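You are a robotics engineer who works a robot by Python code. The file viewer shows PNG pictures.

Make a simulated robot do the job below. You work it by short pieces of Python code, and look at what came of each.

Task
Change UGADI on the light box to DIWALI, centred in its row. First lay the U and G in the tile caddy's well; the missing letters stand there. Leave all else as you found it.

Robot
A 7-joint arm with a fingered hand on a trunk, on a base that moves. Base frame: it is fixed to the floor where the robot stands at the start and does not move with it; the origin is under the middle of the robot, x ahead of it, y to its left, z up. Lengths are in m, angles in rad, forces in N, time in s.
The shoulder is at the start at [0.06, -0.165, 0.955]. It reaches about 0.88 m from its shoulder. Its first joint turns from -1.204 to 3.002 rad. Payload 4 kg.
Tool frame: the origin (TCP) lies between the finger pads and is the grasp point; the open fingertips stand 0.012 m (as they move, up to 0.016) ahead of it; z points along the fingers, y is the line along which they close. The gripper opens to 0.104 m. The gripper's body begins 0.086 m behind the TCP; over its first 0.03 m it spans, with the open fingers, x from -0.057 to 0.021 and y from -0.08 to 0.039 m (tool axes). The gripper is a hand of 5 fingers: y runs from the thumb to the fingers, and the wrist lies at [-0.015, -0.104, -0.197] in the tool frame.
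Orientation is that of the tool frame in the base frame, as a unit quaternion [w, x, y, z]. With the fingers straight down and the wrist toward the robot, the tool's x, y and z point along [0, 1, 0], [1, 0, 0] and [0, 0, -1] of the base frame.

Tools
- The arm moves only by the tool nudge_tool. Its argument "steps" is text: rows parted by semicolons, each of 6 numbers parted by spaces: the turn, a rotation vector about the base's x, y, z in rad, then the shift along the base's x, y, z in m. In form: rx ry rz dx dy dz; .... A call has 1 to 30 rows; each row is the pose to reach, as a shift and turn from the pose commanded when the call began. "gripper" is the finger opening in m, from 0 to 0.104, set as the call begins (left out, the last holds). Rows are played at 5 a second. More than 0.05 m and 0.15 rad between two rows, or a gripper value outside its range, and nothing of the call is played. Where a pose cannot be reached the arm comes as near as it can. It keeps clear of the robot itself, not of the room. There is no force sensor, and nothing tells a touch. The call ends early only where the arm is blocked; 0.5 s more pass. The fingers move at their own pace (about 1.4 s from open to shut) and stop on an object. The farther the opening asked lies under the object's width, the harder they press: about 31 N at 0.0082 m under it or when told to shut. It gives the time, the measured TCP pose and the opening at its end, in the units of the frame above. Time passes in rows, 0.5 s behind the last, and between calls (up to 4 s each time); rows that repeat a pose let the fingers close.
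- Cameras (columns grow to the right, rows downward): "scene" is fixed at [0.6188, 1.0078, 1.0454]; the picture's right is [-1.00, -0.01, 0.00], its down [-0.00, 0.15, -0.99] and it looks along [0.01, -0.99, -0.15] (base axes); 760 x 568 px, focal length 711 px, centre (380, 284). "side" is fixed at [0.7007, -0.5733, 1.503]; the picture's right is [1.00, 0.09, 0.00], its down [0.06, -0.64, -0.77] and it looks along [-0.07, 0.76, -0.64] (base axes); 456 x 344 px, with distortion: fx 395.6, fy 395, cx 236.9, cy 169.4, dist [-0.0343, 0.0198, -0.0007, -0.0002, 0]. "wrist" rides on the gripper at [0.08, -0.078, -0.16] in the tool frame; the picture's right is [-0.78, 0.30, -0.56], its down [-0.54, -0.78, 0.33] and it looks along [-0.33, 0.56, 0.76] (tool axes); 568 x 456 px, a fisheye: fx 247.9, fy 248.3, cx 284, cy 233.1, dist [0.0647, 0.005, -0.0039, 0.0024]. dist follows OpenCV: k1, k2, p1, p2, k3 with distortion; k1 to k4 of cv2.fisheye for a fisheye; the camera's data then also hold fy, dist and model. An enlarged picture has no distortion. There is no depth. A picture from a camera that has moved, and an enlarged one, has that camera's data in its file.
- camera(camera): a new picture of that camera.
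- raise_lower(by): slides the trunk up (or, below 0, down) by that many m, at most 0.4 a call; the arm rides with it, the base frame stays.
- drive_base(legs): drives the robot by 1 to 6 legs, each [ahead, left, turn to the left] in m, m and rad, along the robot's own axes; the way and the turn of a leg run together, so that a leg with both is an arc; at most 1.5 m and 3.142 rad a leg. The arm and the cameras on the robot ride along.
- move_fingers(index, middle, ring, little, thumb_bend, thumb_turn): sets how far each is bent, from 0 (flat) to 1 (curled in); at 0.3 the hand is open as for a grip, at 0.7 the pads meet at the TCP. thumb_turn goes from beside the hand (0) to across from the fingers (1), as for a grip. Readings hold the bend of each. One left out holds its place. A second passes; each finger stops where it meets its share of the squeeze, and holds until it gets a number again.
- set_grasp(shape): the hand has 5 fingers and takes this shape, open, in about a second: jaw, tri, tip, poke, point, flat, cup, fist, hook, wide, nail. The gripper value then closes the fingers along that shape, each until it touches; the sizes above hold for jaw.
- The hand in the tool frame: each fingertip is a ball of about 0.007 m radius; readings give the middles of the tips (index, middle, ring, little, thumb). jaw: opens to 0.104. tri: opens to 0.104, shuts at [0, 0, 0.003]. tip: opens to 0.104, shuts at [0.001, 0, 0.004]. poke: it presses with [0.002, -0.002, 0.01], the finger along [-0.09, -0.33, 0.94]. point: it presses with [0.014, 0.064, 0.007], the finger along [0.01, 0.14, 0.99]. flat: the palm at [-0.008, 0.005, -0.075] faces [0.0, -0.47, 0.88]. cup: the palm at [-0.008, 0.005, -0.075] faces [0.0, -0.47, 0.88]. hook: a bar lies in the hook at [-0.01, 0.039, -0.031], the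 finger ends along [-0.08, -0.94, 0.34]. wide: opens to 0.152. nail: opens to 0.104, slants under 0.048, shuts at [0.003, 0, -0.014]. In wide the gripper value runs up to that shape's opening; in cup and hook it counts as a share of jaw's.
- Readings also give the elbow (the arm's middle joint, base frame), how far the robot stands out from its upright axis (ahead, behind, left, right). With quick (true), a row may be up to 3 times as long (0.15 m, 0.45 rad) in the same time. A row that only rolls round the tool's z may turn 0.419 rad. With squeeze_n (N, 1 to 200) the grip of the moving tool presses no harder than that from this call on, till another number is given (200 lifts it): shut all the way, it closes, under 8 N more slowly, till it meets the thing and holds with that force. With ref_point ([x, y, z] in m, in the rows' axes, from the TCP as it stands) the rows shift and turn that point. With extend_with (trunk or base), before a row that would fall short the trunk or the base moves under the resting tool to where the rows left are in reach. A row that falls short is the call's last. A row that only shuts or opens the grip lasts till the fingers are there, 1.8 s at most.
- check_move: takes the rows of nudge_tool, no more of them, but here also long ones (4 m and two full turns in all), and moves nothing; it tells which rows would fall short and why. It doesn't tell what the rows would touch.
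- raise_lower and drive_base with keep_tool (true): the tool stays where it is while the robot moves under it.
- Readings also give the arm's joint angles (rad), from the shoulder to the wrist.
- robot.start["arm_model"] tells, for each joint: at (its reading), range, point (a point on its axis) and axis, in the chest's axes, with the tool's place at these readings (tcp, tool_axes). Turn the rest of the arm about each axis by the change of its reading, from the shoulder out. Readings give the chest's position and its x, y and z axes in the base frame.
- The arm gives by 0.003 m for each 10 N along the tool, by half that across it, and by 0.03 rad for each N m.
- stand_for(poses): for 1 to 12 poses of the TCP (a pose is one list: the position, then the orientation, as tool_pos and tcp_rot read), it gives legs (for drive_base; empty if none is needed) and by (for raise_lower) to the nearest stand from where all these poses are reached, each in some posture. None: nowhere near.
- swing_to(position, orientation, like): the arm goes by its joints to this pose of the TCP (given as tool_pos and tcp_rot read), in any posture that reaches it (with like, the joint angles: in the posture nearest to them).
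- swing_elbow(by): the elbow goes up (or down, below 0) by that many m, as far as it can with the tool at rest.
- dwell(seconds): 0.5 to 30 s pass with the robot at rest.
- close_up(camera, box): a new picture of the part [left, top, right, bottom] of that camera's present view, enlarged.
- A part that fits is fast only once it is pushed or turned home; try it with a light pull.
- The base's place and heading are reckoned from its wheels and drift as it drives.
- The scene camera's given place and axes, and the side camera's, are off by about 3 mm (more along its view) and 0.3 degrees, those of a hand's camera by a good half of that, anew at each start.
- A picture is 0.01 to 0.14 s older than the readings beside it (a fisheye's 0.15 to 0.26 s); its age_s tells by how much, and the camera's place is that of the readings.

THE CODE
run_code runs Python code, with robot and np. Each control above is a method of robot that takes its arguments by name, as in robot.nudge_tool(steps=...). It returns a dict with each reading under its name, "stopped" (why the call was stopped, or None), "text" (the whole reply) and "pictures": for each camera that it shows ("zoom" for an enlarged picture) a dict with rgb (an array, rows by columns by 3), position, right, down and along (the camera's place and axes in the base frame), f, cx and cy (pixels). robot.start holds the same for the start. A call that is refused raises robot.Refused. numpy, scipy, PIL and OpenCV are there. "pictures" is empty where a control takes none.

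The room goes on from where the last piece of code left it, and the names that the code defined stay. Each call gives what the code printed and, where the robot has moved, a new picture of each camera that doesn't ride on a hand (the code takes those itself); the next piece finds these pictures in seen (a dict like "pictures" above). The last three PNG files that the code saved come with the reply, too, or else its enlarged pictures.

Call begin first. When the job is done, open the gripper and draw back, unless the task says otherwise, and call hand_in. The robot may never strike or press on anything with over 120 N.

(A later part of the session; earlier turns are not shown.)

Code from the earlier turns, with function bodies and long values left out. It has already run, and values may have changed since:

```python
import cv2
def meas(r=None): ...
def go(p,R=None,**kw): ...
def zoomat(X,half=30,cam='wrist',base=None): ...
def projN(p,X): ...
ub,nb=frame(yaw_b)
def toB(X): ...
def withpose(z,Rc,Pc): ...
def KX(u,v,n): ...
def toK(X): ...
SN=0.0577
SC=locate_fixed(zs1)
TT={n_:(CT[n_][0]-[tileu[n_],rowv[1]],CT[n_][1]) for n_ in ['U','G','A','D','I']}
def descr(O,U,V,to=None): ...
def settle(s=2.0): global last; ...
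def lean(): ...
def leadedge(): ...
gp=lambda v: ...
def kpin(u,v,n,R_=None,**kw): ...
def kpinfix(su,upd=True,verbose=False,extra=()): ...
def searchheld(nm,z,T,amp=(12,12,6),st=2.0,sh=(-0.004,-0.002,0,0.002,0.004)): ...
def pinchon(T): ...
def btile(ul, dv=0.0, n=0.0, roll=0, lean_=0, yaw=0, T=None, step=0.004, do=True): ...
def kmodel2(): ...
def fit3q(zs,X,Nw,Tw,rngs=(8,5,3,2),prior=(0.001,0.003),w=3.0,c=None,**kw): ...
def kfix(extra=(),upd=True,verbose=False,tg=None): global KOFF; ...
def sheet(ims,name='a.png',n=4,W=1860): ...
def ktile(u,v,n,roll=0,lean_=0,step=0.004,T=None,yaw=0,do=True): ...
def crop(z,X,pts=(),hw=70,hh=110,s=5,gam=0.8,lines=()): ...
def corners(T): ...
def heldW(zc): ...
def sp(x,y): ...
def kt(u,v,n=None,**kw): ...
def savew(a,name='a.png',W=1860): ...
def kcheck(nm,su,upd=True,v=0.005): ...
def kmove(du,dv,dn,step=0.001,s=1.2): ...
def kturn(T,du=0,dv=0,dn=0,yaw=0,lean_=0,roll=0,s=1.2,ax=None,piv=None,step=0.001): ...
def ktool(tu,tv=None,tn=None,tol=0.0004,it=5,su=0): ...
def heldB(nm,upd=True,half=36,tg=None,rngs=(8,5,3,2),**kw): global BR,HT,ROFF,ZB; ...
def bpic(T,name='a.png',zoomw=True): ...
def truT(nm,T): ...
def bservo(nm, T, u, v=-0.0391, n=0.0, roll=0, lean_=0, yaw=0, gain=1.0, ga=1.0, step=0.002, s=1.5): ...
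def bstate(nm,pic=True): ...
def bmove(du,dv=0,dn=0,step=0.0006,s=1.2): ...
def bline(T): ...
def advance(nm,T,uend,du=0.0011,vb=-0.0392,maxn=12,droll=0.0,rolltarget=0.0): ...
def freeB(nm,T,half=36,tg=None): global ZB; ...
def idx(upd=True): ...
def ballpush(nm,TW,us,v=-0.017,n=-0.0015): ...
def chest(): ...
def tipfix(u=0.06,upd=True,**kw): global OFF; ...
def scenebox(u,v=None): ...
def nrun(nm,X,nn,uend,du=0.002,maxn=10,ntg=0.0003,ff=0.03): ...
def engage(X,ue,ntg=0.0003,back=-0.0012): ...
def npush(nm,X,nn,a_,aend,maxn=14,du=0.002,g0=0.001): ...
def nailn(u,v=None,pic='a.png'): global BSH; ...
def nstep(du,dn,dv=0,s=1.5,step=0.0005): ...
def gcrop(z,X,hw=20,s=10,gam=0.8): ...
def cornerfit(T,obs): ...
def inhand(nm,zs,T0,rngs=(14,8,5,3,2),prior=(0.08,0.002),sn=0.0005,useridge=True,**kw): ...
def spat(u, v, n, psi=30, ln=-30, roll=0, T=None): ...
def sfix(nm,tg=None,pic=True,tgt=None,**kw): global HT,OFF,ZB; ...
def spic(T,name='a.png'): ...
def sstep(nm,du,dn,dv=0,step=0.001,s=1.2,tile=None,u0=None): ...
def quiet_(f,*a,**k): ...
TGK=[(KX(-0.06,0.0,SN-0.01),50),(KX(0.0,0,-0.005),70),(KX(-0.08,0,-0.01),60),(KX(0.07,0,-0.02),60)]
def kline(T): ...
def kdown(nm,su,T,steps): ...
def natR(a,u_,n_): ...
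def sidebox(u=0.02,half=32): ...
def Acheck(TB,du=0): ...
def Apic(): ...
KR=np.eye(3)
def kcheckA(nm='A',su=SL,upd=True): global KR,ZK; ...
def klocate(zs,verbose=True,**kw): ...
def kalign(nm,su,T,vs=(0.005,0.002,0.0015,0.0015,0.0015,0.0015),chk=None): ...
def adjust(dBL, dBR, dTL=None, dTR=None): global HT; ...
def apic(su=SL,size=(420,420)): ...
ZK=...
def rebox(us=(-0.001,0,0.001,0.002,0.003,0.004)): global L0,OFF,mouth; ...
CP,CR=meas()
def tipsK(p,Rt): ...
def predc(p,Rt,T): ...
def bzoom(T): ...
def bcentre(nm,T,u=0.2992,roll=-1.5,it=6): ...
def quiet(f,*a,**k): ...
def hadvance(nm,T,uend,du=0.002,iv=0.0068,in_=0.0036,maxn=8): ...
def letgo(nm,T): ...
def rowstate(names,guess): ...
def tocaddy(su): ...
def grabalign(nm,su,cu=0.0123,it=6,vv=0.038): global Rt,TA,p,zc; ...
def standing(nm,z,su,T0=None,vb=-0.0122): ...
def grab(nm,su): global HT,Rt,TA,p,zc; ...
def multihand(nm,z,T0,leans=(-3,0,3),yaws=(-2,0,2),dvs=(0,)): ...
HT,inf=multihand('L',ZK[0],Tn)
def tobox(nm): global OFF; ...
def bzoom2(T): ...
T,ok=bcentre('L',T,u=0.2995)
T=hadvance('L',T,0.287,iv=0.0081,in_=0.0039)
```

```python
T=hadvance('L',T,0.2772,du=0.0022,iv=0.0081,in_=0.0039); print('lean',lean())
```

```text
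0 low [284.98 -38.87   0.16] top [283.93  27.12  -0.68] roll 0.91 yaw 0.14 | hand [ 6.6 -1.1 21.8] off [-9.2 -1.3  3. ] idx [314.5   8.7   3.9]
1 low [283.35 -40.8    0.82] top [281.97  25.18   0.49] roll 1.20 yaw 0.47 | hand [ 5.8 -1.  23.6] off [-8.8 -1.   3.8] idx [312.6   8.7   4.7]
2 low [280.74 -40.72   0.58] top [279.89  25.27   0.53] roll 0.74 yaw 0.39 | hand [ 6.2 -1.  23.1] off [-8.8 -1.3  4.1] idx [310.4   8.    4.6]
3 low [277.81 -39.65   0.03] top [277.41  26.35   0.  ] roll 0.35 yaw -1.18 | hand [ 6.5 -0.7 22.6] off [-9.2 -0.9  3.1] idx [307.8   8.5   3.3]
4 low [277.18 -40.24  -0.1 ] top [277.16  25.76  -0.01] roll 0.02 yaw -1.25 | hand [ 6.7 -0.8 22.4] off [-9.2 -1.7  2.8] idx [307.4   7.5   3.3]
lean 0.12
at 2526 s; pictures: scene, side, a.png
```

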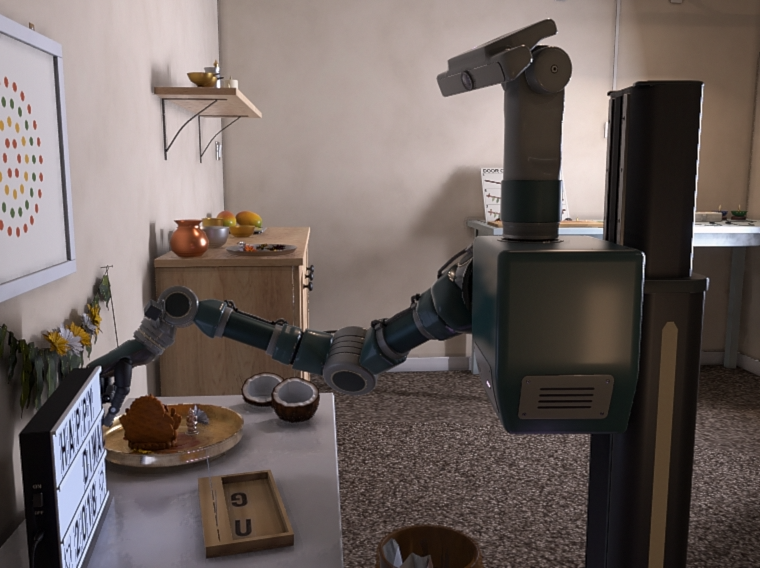

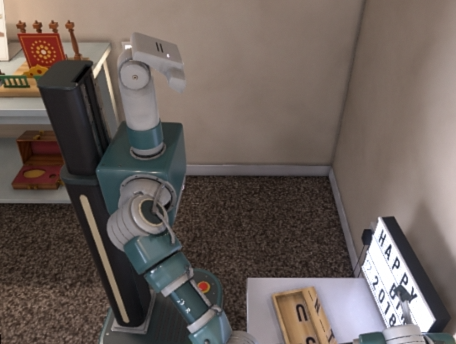

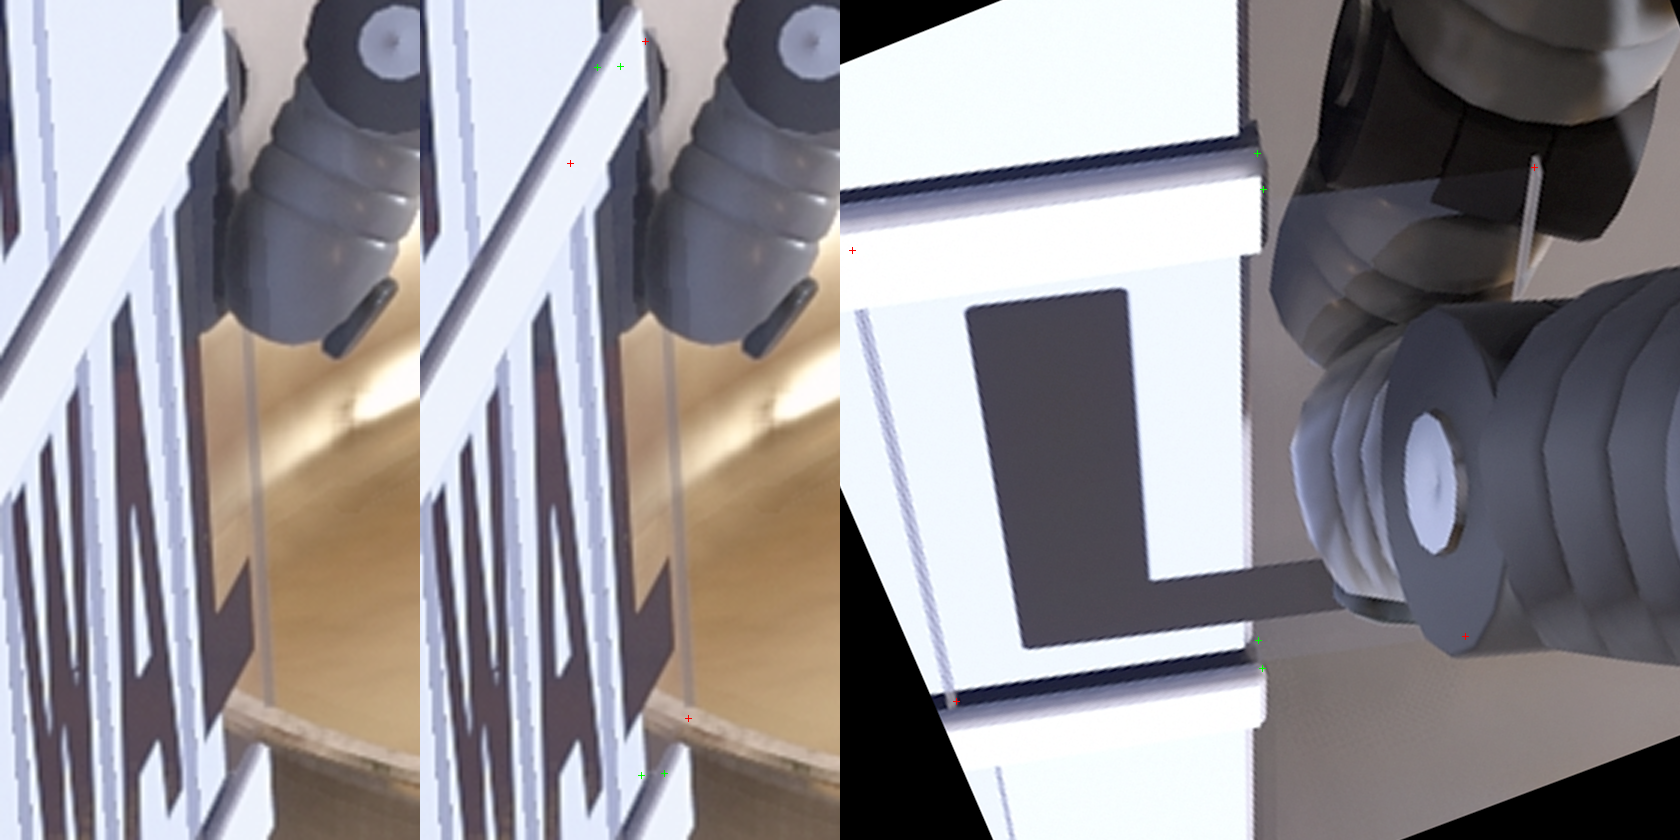

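```python
TW=letgo('L',T)
```

```text
fit n 2337/2579 rms 0.27 [ 1.11  0.14 -0.4   0.57  0.99 -0.15] sd [0.08 0.06 0.08 0.01 0.02 0.03]
pinch [307.14   6.91  -1.96] off [-9.1 -1.6  3.1] index [308.2   8.2  11.2] thumb [305.1   7.3 -14.8] rot [-1.  7. -4.]
  free L c [294.33  -8.49   0.38] roll 0.01 yaw -1.60 lean 0.28 198 198
  index [308.22   8.18  11.21] thumb [305.    7.3 -14.8] off [-9.1 -1.6  3.2]
fit n 2498/2841 rms 0.27 [ 1.9  -0.06 -2.48  0.6   0.15 -0.15] sd [0.1  0.06 0.06 0.01 0.02 0.03]
pinch [326.16   6.15  -0.8 ] off [-10.1  -2.3   4.3] index [327.3   7.4  12.3] thumb [324.1   6.6 -13.7] rot [-2.  8. -5.]
  free L c [293.83  -8.56   0.52] roll 0.14 yaw -1.60 lean 0.30 223 223
  index [327.59   7.66  12.11] thumb [324.4   6.8 -13.9] off [-9.8 -2.1  4.1]
  index [328.18 -16.31  -0.72] thumb [325.  -17.2 -26.7] off [-9.2 -1.4  4.8]
  index [321.31 -16.98  -2.85] thumb [318.1 -17.8 -28.9] off [-9.4 -1.4  3.5]
fit n 1952/2148 rms 0.26 [-0.27 -0.91  0.37  0.67  1.21  0.26] sd [0.1  0.09 0.08 0.01 0.02 0.03]
pinch [320.18 -18.28 -16.01] off [-9.4 -1.4  3.5] index [321.3 -17.   -2.9] thumb [318.1 -17.8 -28.9] rot [-2.  7. -4.]
  free L c [294.21  -8.43   0.52] roll 0.07 yaw -1.62 lean 0.40 229 229
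lean -0.08
at 2537 s; pictures: scene, side, a.png
```

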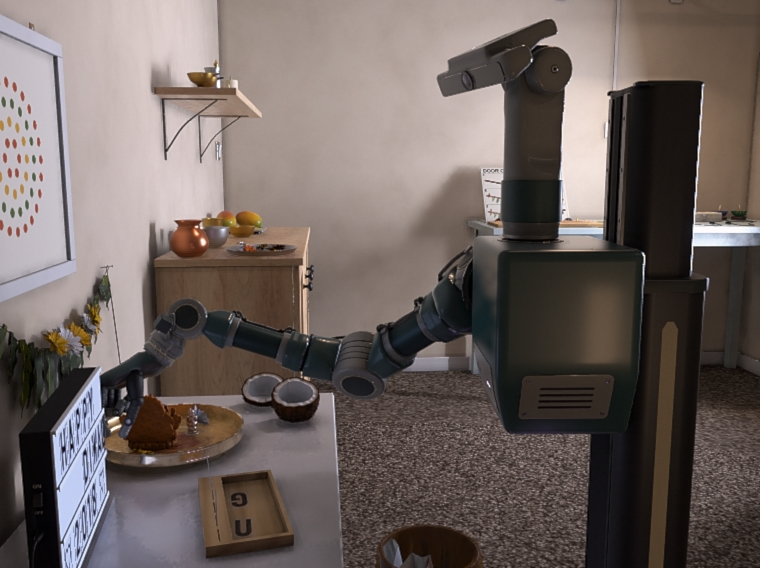

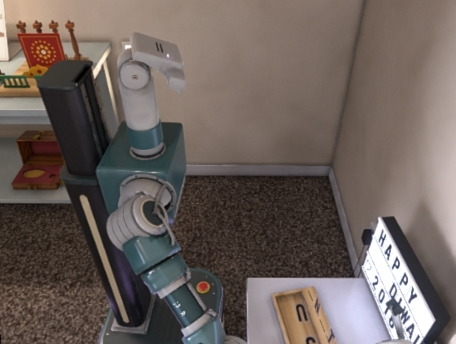

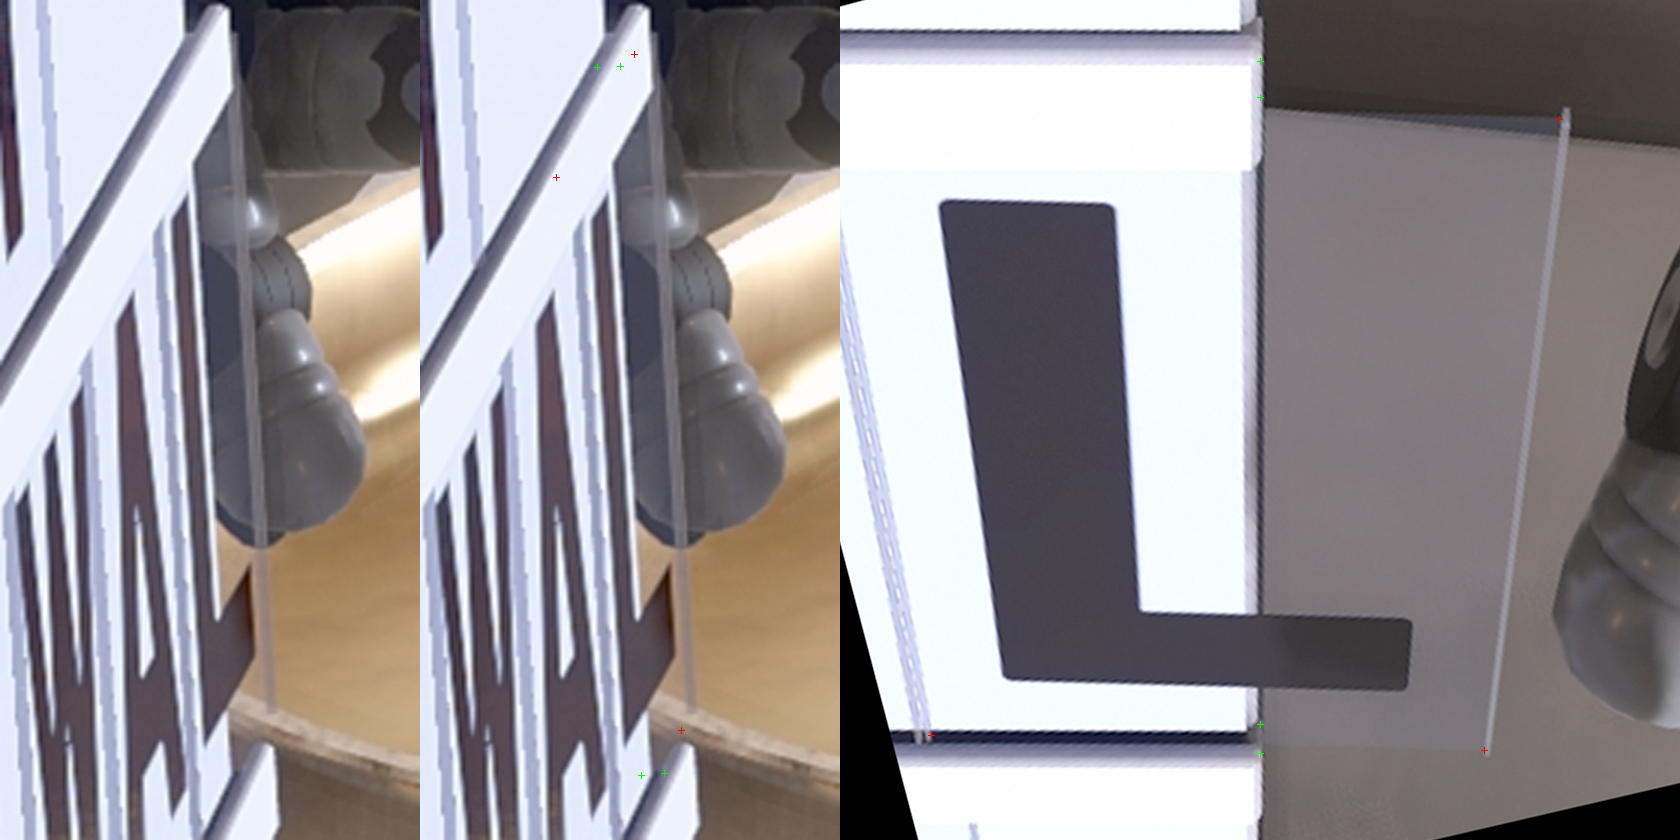

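```python
bmove(-0.001,0,0.0008,s=1.2)
TW=ballpush('L',TW,[0.316,0.312],n=-0.0013)
a=toB(TW[0])[0]; us,zs=rowstate('DIWA',[a-0.137,a-0.103,a-0.0685,a-0.034])
```

```text
index [320.2  -16.89  -1.8 ] thumb [317.  -17.8 -27.8] off [-9.5 -1.3  3.7]
  index [315.03 -16.99  -1.96] thumb [311.8 -17.8 -28. ] off [-10.4  -1.4   3.3]
    L c [290.25  -8.35   0.46] roll 0.05 yaw -1.77 lean 0.34 gap ball-edge 7.78 lean -0.02
  index [313.35 -16.8   -1.99] thumb [310.2 -17.7 -28. ] off [-9.1 -1.2  3. ]
    L c [288.55  -8.26   0.39] roll 0.06 yaw -1.72 lean 0.33 gap ball-edge 7.80 lean -0.01
   D c [151.58  -6.26  -0.26] roll 0.12 yaw -0.19 lean 0.02 420 420
   I c [185.73  -6.52  -0.13] roll -0.10 yaw 0.59 lean 0.01 242 242
   W c [219.99  -7.04   0.29] roll 0.38 yaw 0.20 lean -0.11 219 231
   A c [254.27  -6.71   0.01] roll -0.07 yaw -0.06 lean -0.02 257 257
at 2543 s; pictures: scene, side, a.png
```

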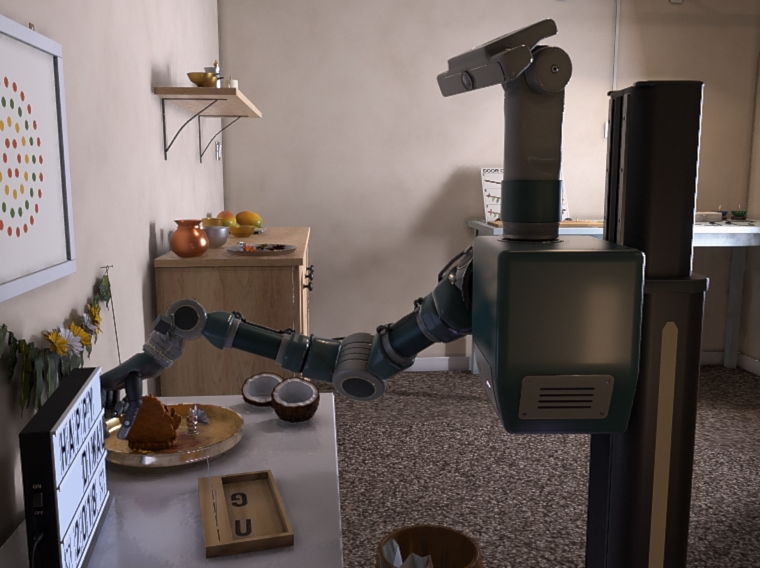

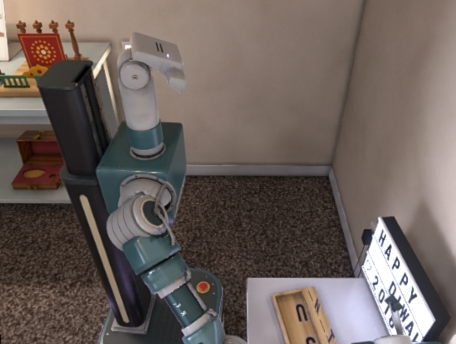

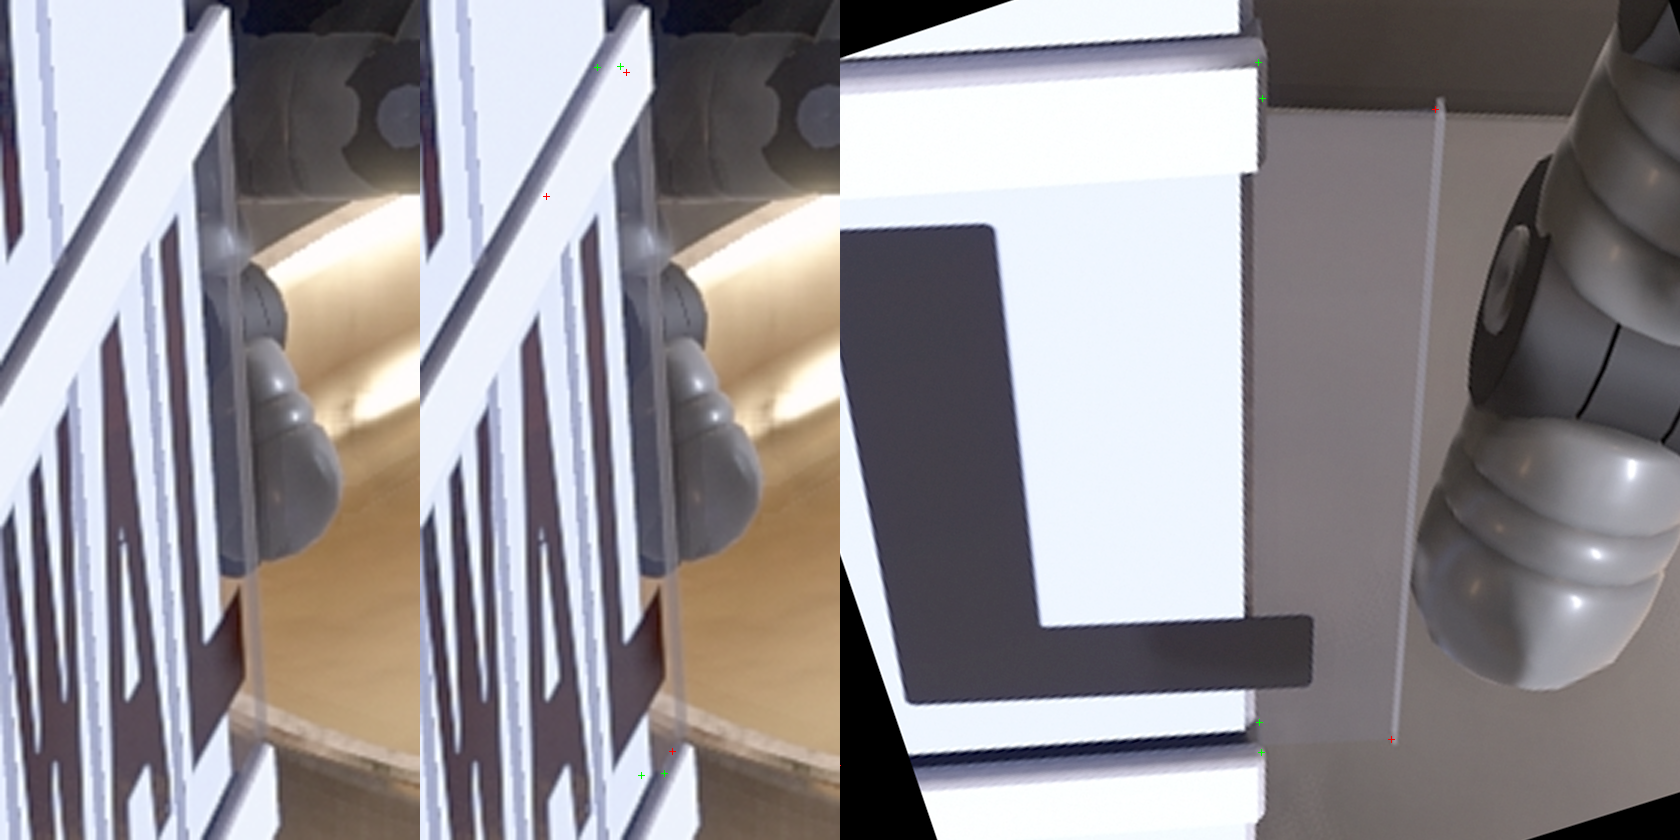

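```python
TW=ballpush('L',TW,[0.3095,0.3072,0.3060],n=-0.0015)
a=toB(TW[0])[0]; us,zs=rowstate('DIWA',[a-0.137,a-0.103,a-0.0685,a-0.034])
```

```text
index [313.35 -16.8   -1.97] thumb [310.2 -17.7 -28. ] off [-9.1 -1.2  3. ]
  index [309.88 -16.25  -1.3 ] thumb [306.7 -17.1 -27.3] off [-8.7 -0.5  3.4]
    L c [285.87  -8.26   0.26] roll 0.16 yaw -0.96 lean -0.07 gap ball-edge 7.00 lean -0.02
  index [307.6  -17.04  -1.5 ] thumb [304.4 -17.9 -27.5] off [-8.3 -0.9  3.3]
    L c [283.61  -8.03   0.12] roll -0.02 yaw -0.77 lean 0.11 gap ball-edge 6.99 lean -0.02
  index [305.69 -17.56  -1.46] thumb [302.5 -18.4 -27.5] off [-8.6 -1.5  3.4]
    L c [280.89  -8.23   0.09] roll 0.04 yaw -0.52 lean 0.23 gap ball-edge 7.80 lean -0.02
   D c [143.99  -6.14  -0.38] roll 0.10 yaw -0.08 lean 0.00 421 421
   I c [177.87  -6.78   0.05] roll -0.10 yaw 0.43 lean -0.01 233 233
   W c [212.25  -7.1    0.38] roll 0.35 yaw 0.20 lean -0.17 247 248
   A c [246.6   -6.6   -0.15] roll -0.08 yaw -0.55 lean -0.05 297 297
at 2550 s; pictures: scene, side, a.png
```

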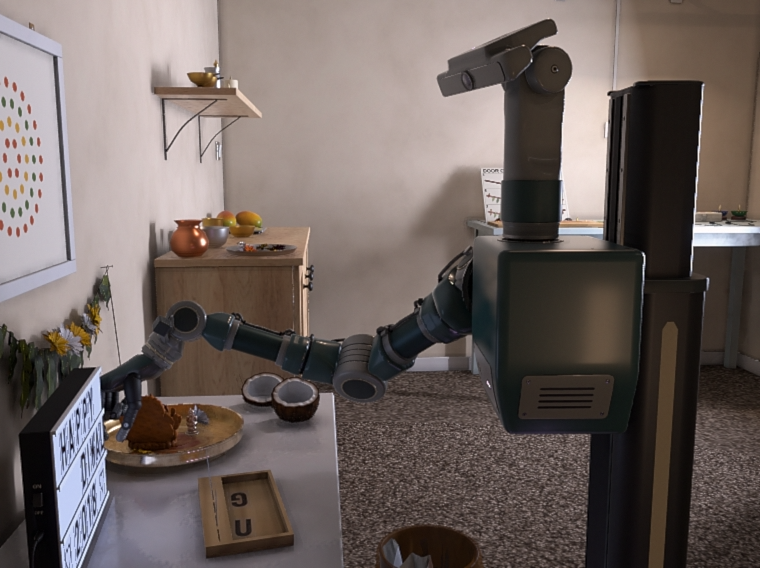

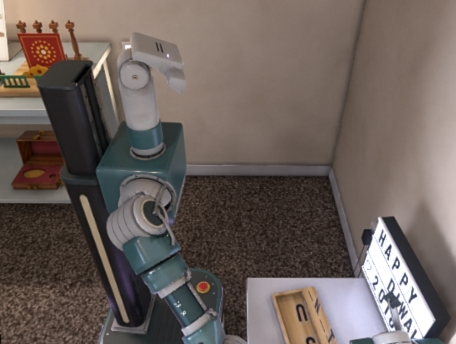

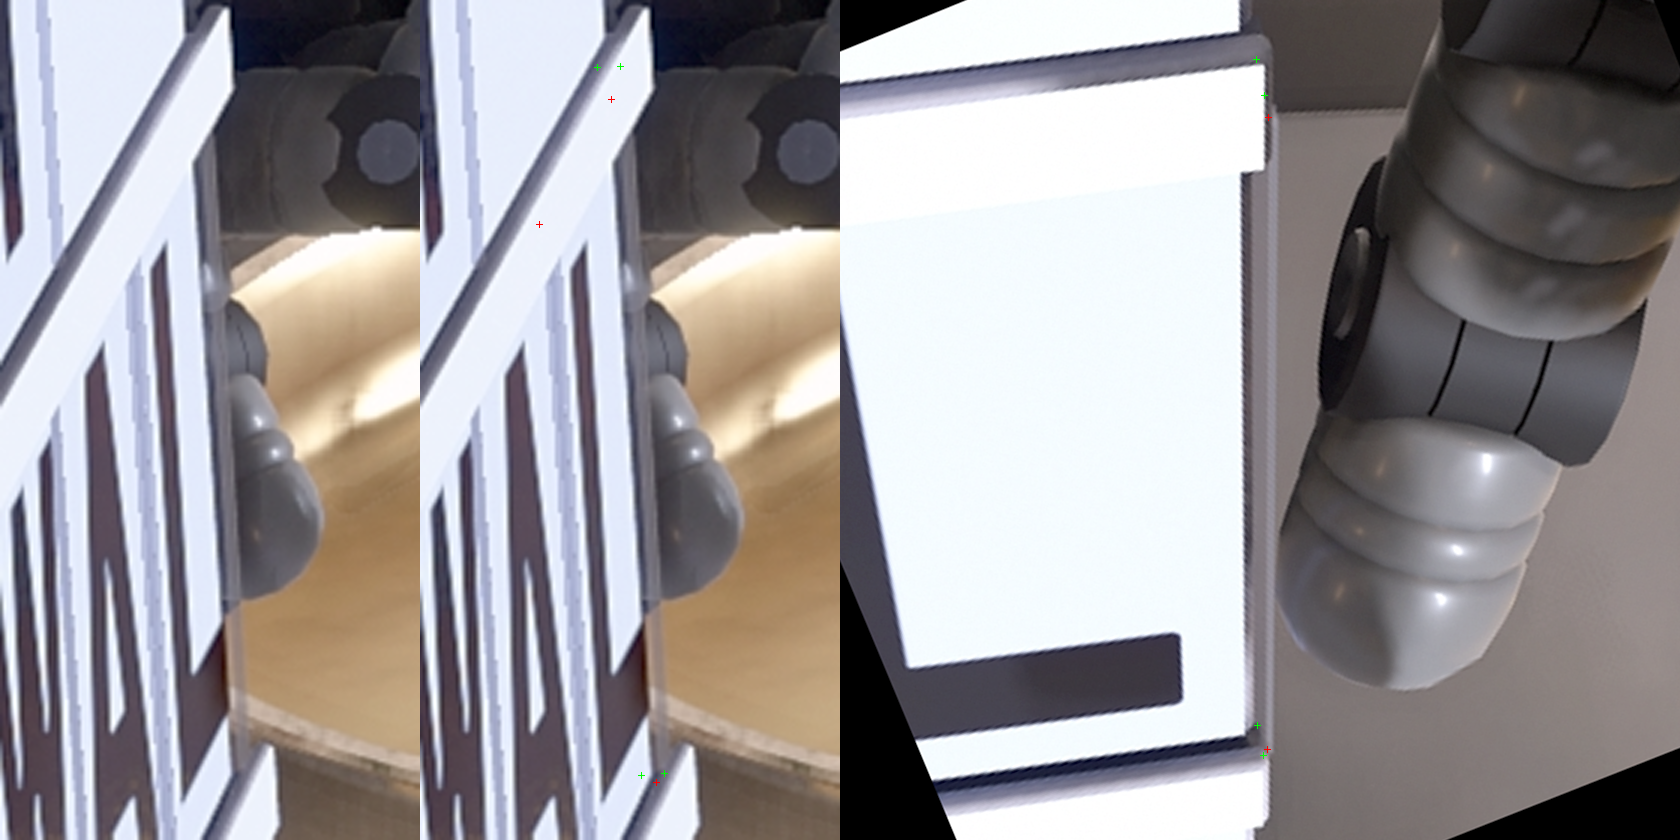

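```python
SI=0.0897; KOFF=np.array([1.0,8.0,0.0])*1e-3
tocaddy(SI)
TGK2=[(KX(0.03,0,SN-0.01),50),(KX(0,0,-0.005),70),(KX(-0.08,0,-0.01),60),(KX(0.07,0,-0.02),60)]
p,Rt,zc=kfix(tg=TGK2,extra=[(KX(SI,0.025,SN),40)]); tipsK(p,Rt)
s=withpose(zoomat(KX(SI,0.04,SN),half=64,cam='scene'),*SC); savew(np.hstack([zc[0]['rgb'],s['rgb'][:568]]))
```

```text
every row is in reach
fingertips at the last pose, as now be
at [ 0.9095 -0.1364  0.6009] err mm [-0.3  1.7 -0.9] rot [-0.002  0.003 -0.002] gap 0.0175 q [0.183, 0.867, -0.019, 1.861, 1.164, -1.162, 0.223] chest z 0.8887
tool K [104.28  75.76  57.4 ] rot [-4.1  0.7  0.1] n 343 363 0.23 KOFF [0.6 9.  0.8]
  index [105.6  73.9  72.6] thumb [100.2  72.9  42.3] gap 0.0175
at 2558 s; pictures: scene, side, a.png
```

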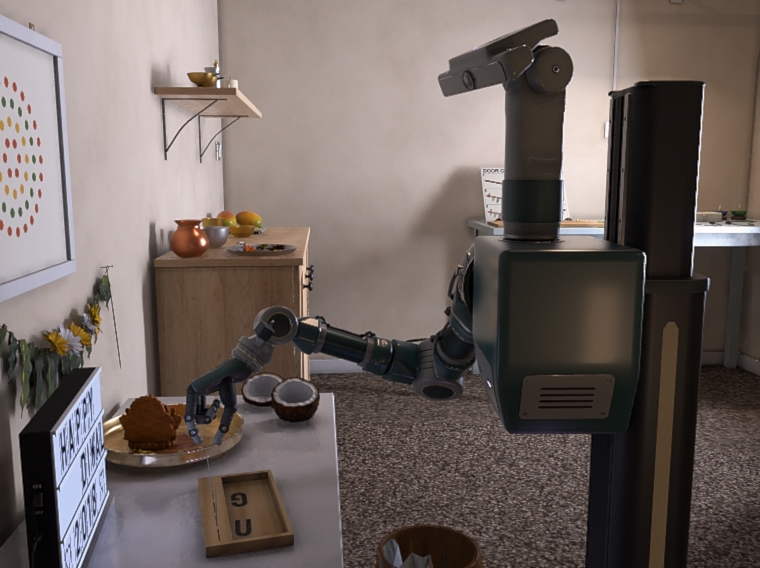

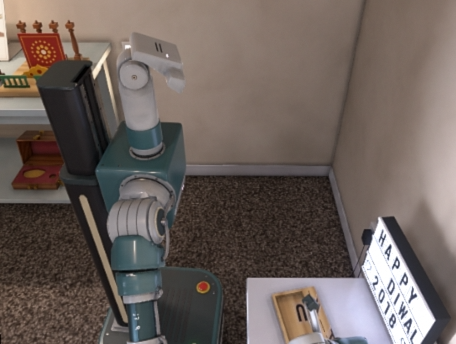

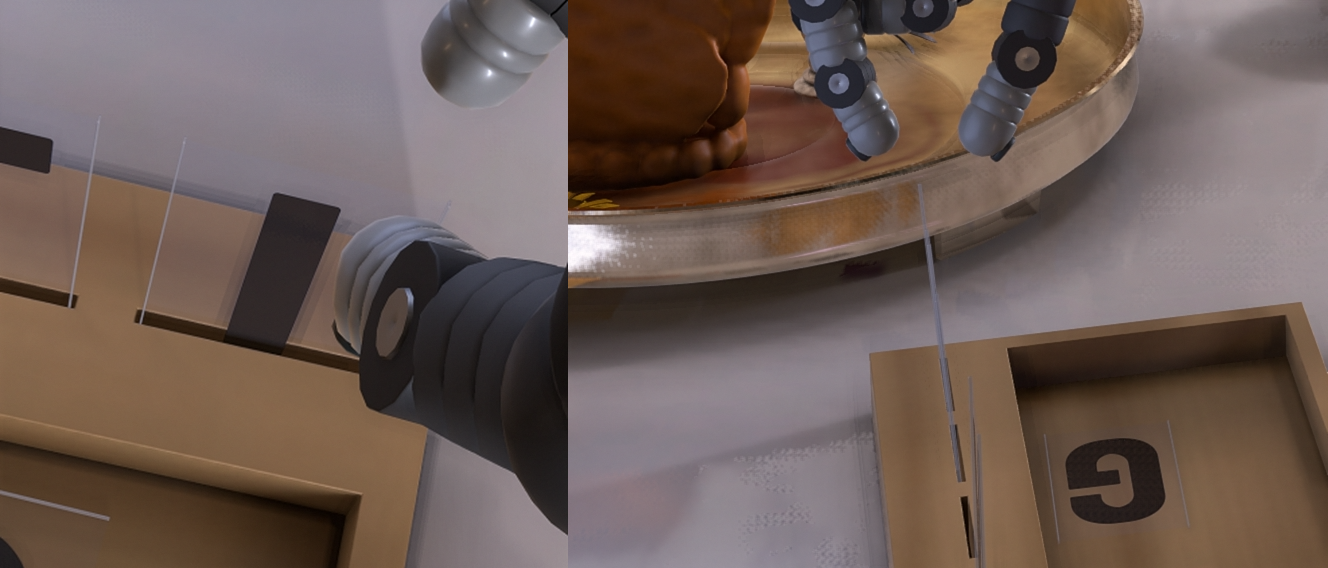

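```python
TGKo=TGK; TGK=TGK2
TA=standing('I',zc[0],SI)
x=toK(p); kmove(toK(TA[0])[0]+0.0148-x[0],0.040-x[1],0.057-x[2],step=0.003)
go(CP,CR,gripper=0.010,quiet=True); settle(0.8)
ok=grabalign('I',SI,cu=0.0120); print(ok)
def ovl(z,nm,T,s=2):
    im=np.asarray(z['rgb']).astype(np.uint8).copy(); im=cv2.resize((255*(im/255.)**0.75).astype(np.uint8),None,fx=s,fy=s,interpolation=cv2.INTER_CUBIC); P,N=TT[nm]
    for q in projN(z,np.array(corners(T)))*s: cv2.drawMarker(im,(int(q[0]),int(q[1])),(255,0,0),cv2.MARKER_CROSS,9,1)
    for q in projN(z,T[0]+P[::3,:1]*T[1]+P[::3,1:]*T[2])*s:
        if 0<=q[0]<im.shape[1] and 0<=q[1]<im.shape[0]: im[int(q[1]),int(q[0])]=(0,255,0)
    return im
savew(ovl(zc[0],'I',TA))
```

```text
I c [90.1  20.72 59.72] roll 0.00 yaw -0.00 lean 4.25 score 3809
I c [89.7  20.72 59.72] roll 0.00 yaw -0.00 lean 4.25 score 3805
  predicted contacts [[13.6, 16.4, 0.2], [13.2, 15.4, -12.3]]
  tool [105.53  40.13  56.48]
I c [89.9  20.73 59.6 ] roll 0.00 yaw 0.00 lean 4.00 score 3799
  predicted contacts [[13.2, 15.2, 1.7], [12.8, 14.3, -10.9]]
  tool [105.33  38.88  57.68]
I c [89.9  20.72 59.72] roll 0.00 yaw -0.00 lean 4.25 score 3744
  predicted contacts [[12.4, 14.7, 1.1], [12.1, 13.8, -11.5]]
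  tool [104.59  38.42  57.23]
True
at 2569 s; pictures: scene, side, a.png
```

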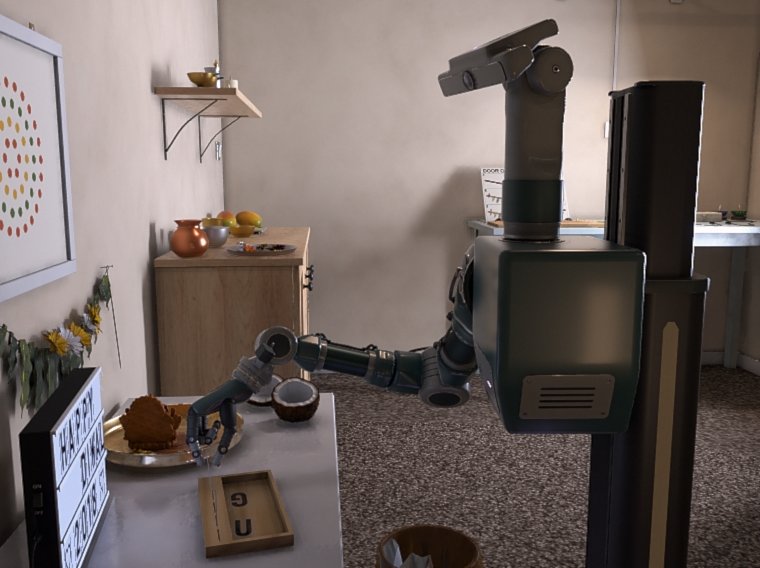

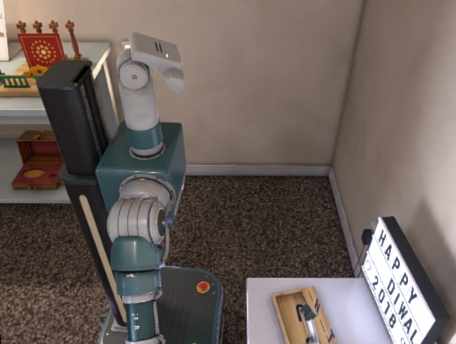

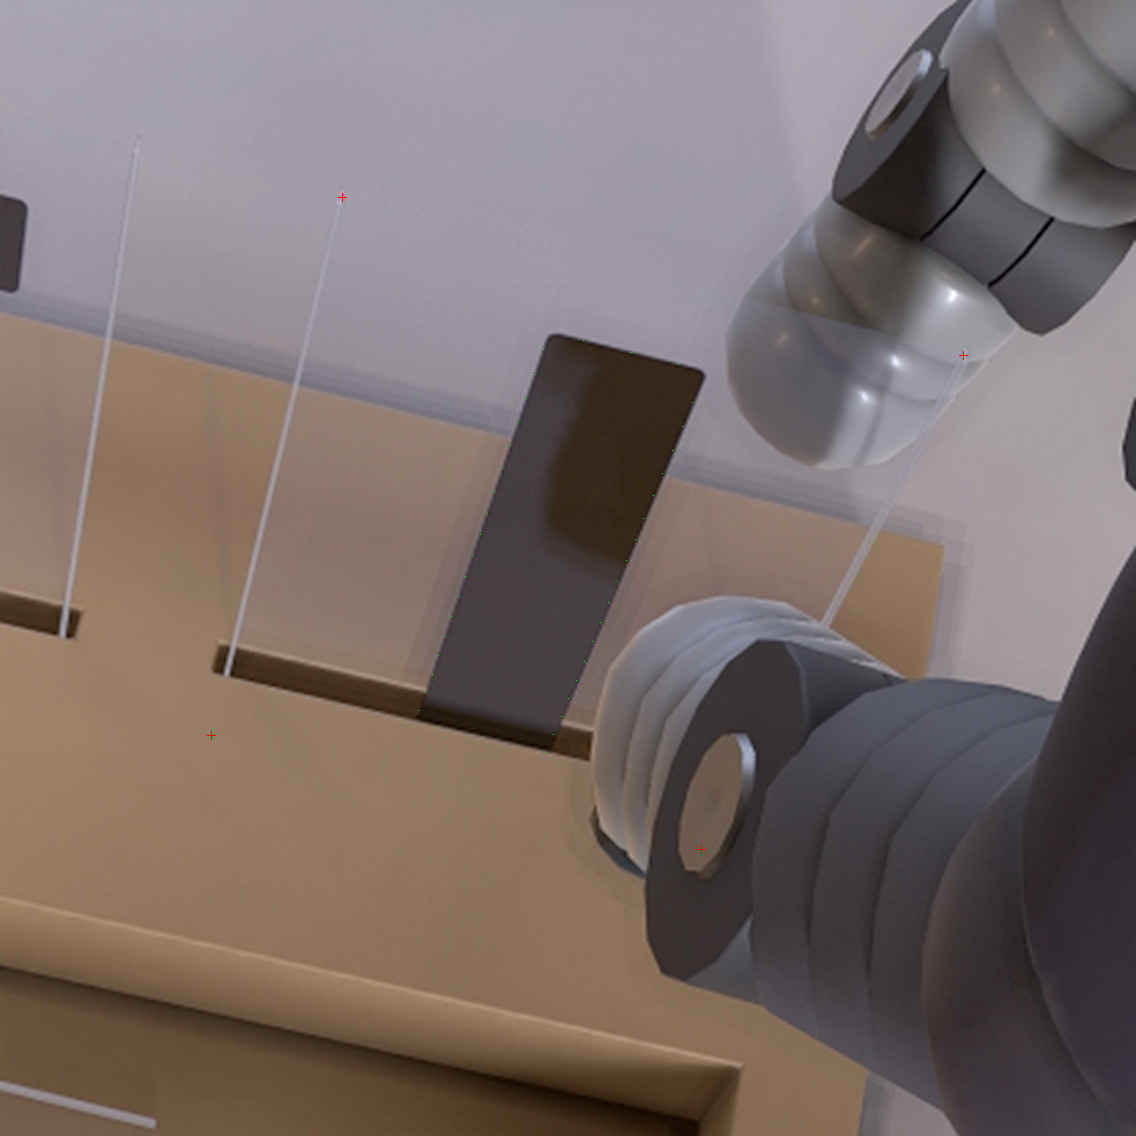

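```python
ln=grab('I',SI)
kmove(0,0.008,-np.clip(ln,-4,4)*0.0003,step=0.002)
def heldK2(nm,H0):
    global HT,ZK,KR
    pm,Rm=meas(); p,Rt,zc=kfix(extra=[(pm+KOFF+Rm@(HT[0]-0.004*HT[2]),36)],tg=TGK); ZK=zc; KR=Rt@CR.T
    HT,inf=multihand(nm,zc[0],H0); T=heldW(ZK); print(' ',descr(*T,toK),kline(T),inf['n'],inf['of'],round(inf['rms'],2),inf['nr']); pinchon(HT); return T
HG=[x.copy() for x in HT]
T=heldK2('I',HG)
kmove(0,0.014,0,step=0.003); T=heldK2('I',HG)
s=withpose(zoomat(KX(SI,0.04,SN),half=64,cam='scene'),*SC); s['cx']-=1.5; s['cy']+=0.75
savew(np.hstack([ovl(ZK[0],'I',T),crop(s,KX(SI,0.039,SN),[corners(T)],hw=70,hh=142,s=4)]))
```

```text
0.0 [0.0021, 0.0045, 0.0041] [-0.0003, -0.009, 0.0031]
tool K [104.61  38.44  57.25] rot [-3.   1.5  0. ] n 324 364 0.23 KOFF [0.7 7.9 1. ]
I c [89.5 20.8 57.7] roll 0.00 yaw -0.00 lean 0.00 score 3815
  contacts on tile [array([12.4, 14.9,  4.7]), array([13. , 14.1, -9. ])]
tool K [104.71  45.86  57.81] rot [-0.4  3.4  0.5] n 315 360 0.23 KOFF [1.2 7.9 0.4]
  c [89.63 28.31 57.79] roll 0.82 yaw -2.21 lean 0.99 corners [73.1  -4.92 57.87] [107.07  -4.44  56.56] lean 0.99 | hand [ 7.5 -3.4 21.6] 123 129 0.18 15
  contacts on tile [array([12.4, 14.7,  5.4]), array([13.4, 13.7, -8.3])]
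tool K [103.83  59.31  58.31] rot [-3.6  1.8 -0.3] n 354 414 0.33 KOFF [ 1.5  8.9 -0.1]
  c [88.92 42.49 58.83] roll 1.12 yaw -0.52 lean 0.01 corners [72.57  9.17 58.98] [106.56   9.83  58.68] lean 0.01 | hand [ 7.7 -2.8 20.9] 121 134 0.16 13
  contacts on tile [array([12.4, 13.9,  5.4]), array([12.7, 13.7, -8.1])]
at 2576 s; pictures: scene, side, a.png
```

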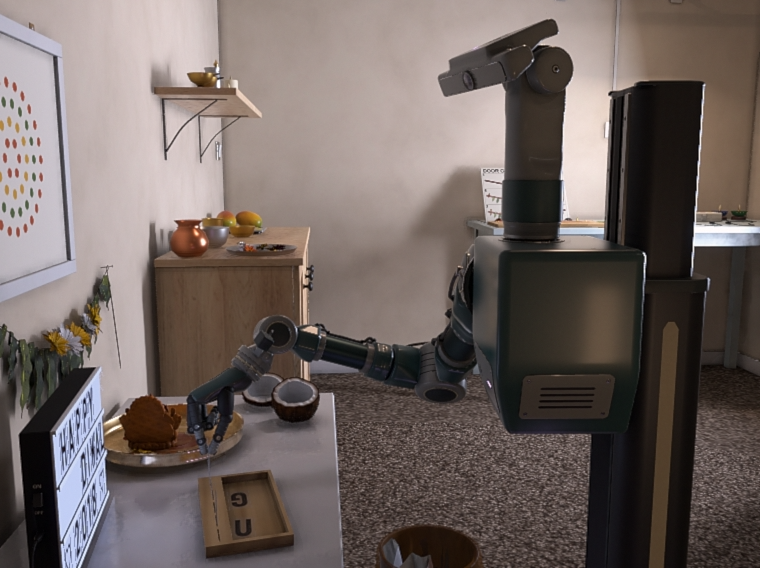

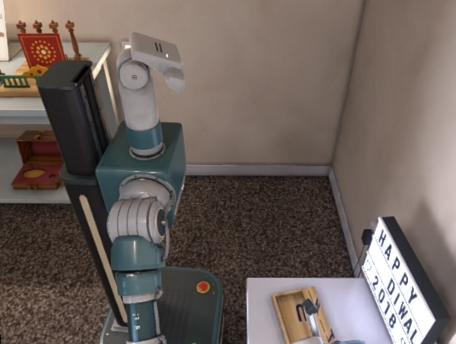

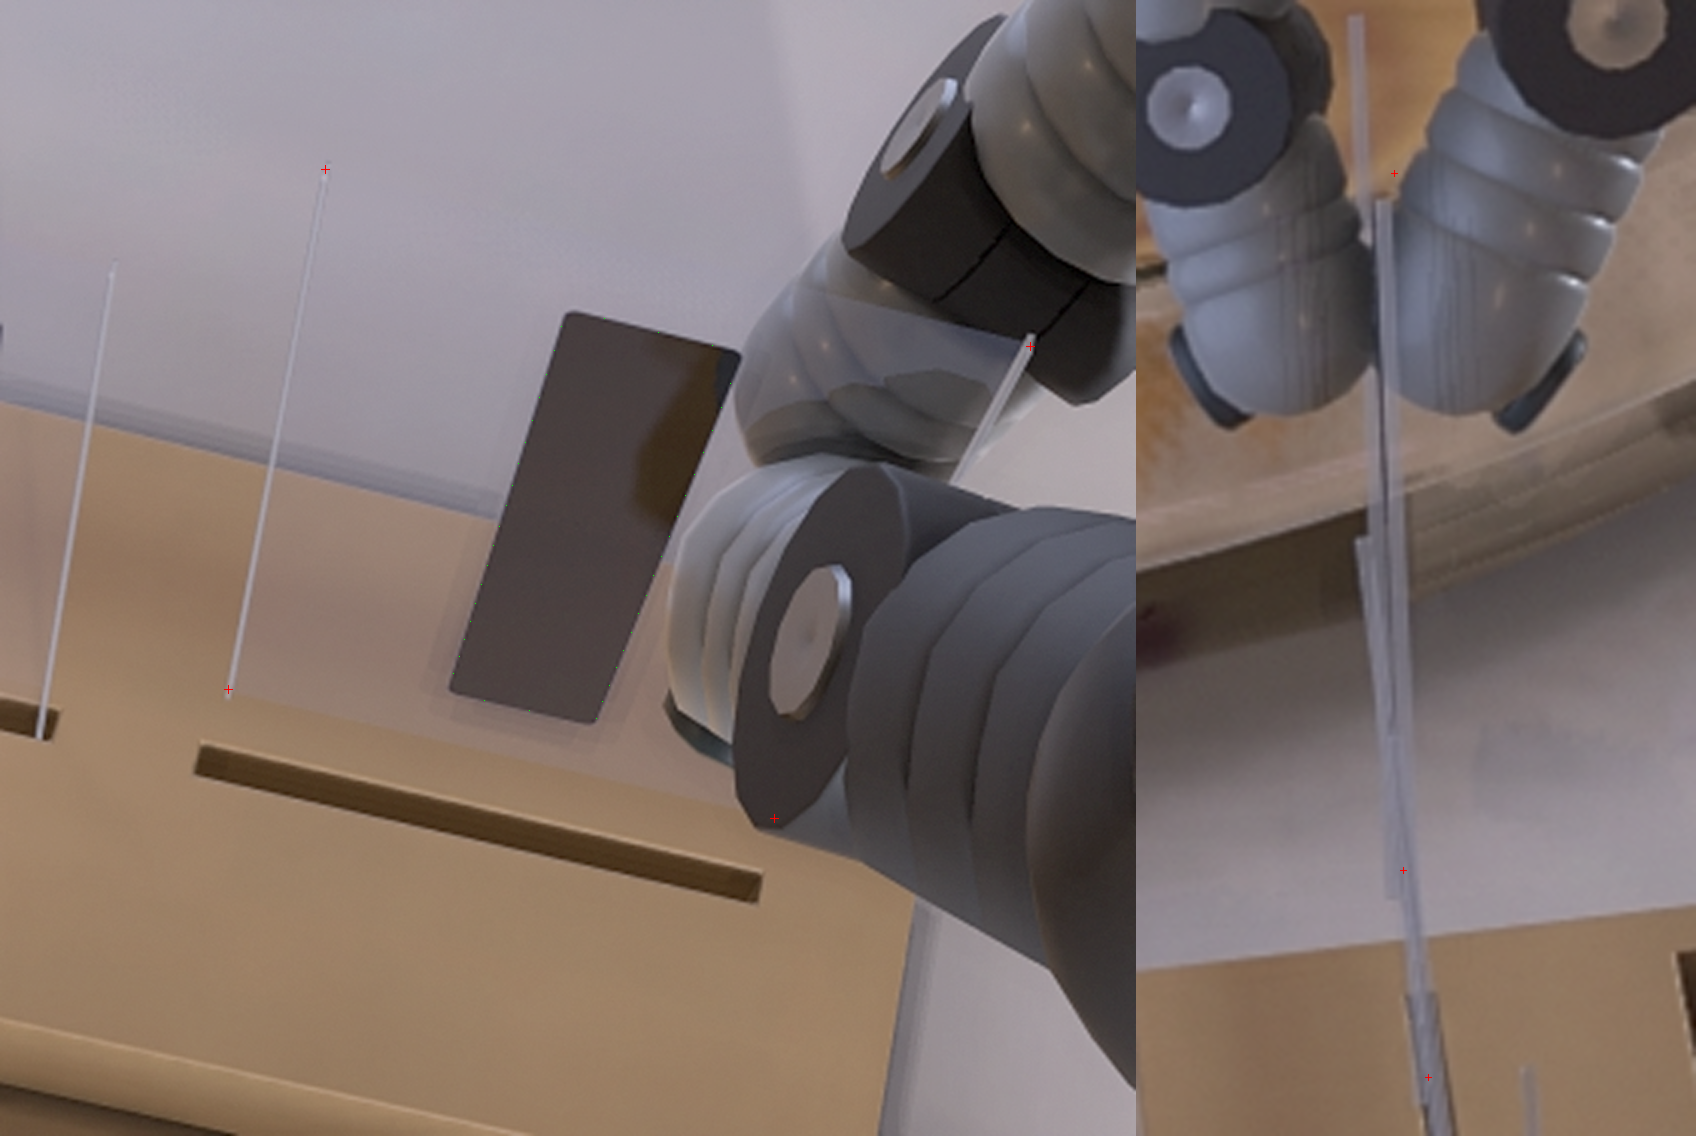

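```python
TGK=TGKo; BB=np.zeros(3); T=tobox('I'); bzoom2(T)
```

```text
every row is in reach
fingerti
pinch [333.63  47.23 -70.55] off [-10.4  -2.2   3.4] index [332.5  47.9 -64.7] thumb [332.8  47.7 -78.3] rot [-4.  5.  1.]
  tile c [320.07  34.98 -70.53] roll 0.05 yaw 0.34 lean -0.09 left corners [array([303.1 ,   1.97, -70.58]), array([303.04,  67.97, -70.69])] 121 123 0.14 | in hand [ 8.1 -3.1 20. ]
fit n 2467/2631 rms 0.25 [-0.34 -0.53 -1.05  0.37  1.88 -0.75] sd [0.11 0.09 0.09 0.01 0.03 0.03]
pinch [337.41  11.65 -29.57] off [-9.6 -0.6  3.9] index [336.4  12.3 -23.7] thumb [336.6  12.2 -37.3] rot [-0.  2.  0.]
  tile c [323.88  -1.33 -29.12] roll -0.01 yaw -0.85 lean 0.07 left corners [array([306.88, -34.33, -28.91]), array([306.89,  31.67, -28.83])] 121 137 0.18 | in hand [ 7.8 -2.8 20.7]
fit n 2559/2817 rms 0.25 [ 3.46 -0.18  8.73 -1.65  0.92  1.05] sd [0.12 0.07 0.08 0.01 0.03 0.04]
pinch [336.85   7.9   -0.08] off [-9.2 -0.6  4.1] index [335.8   8.6   5.8] thumb [336.1   8.4  -7.8] rot [-3. -2.  2.]
  tile c [323.29  -5.06   0.24] roll -0.09 yaw -0.25 lean 0.16 left corners [array([306.24, -38.03,   0.22]), array([306.35,  27.97,   0.41])] 121 135 0.18 | in hand [ 7.8 -2.8 20.8]
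  TRUE c [323.29  -5.06   0.24] roll -0.09 yaw -0.25 lean 0.16 [array([306.24, -38.03,   0.22]), array([306.35,  27.97,   0.41])] read-cmd [-0.9  0.5  0.4]
at 2591 s; pictures: scene, side, a.png
```

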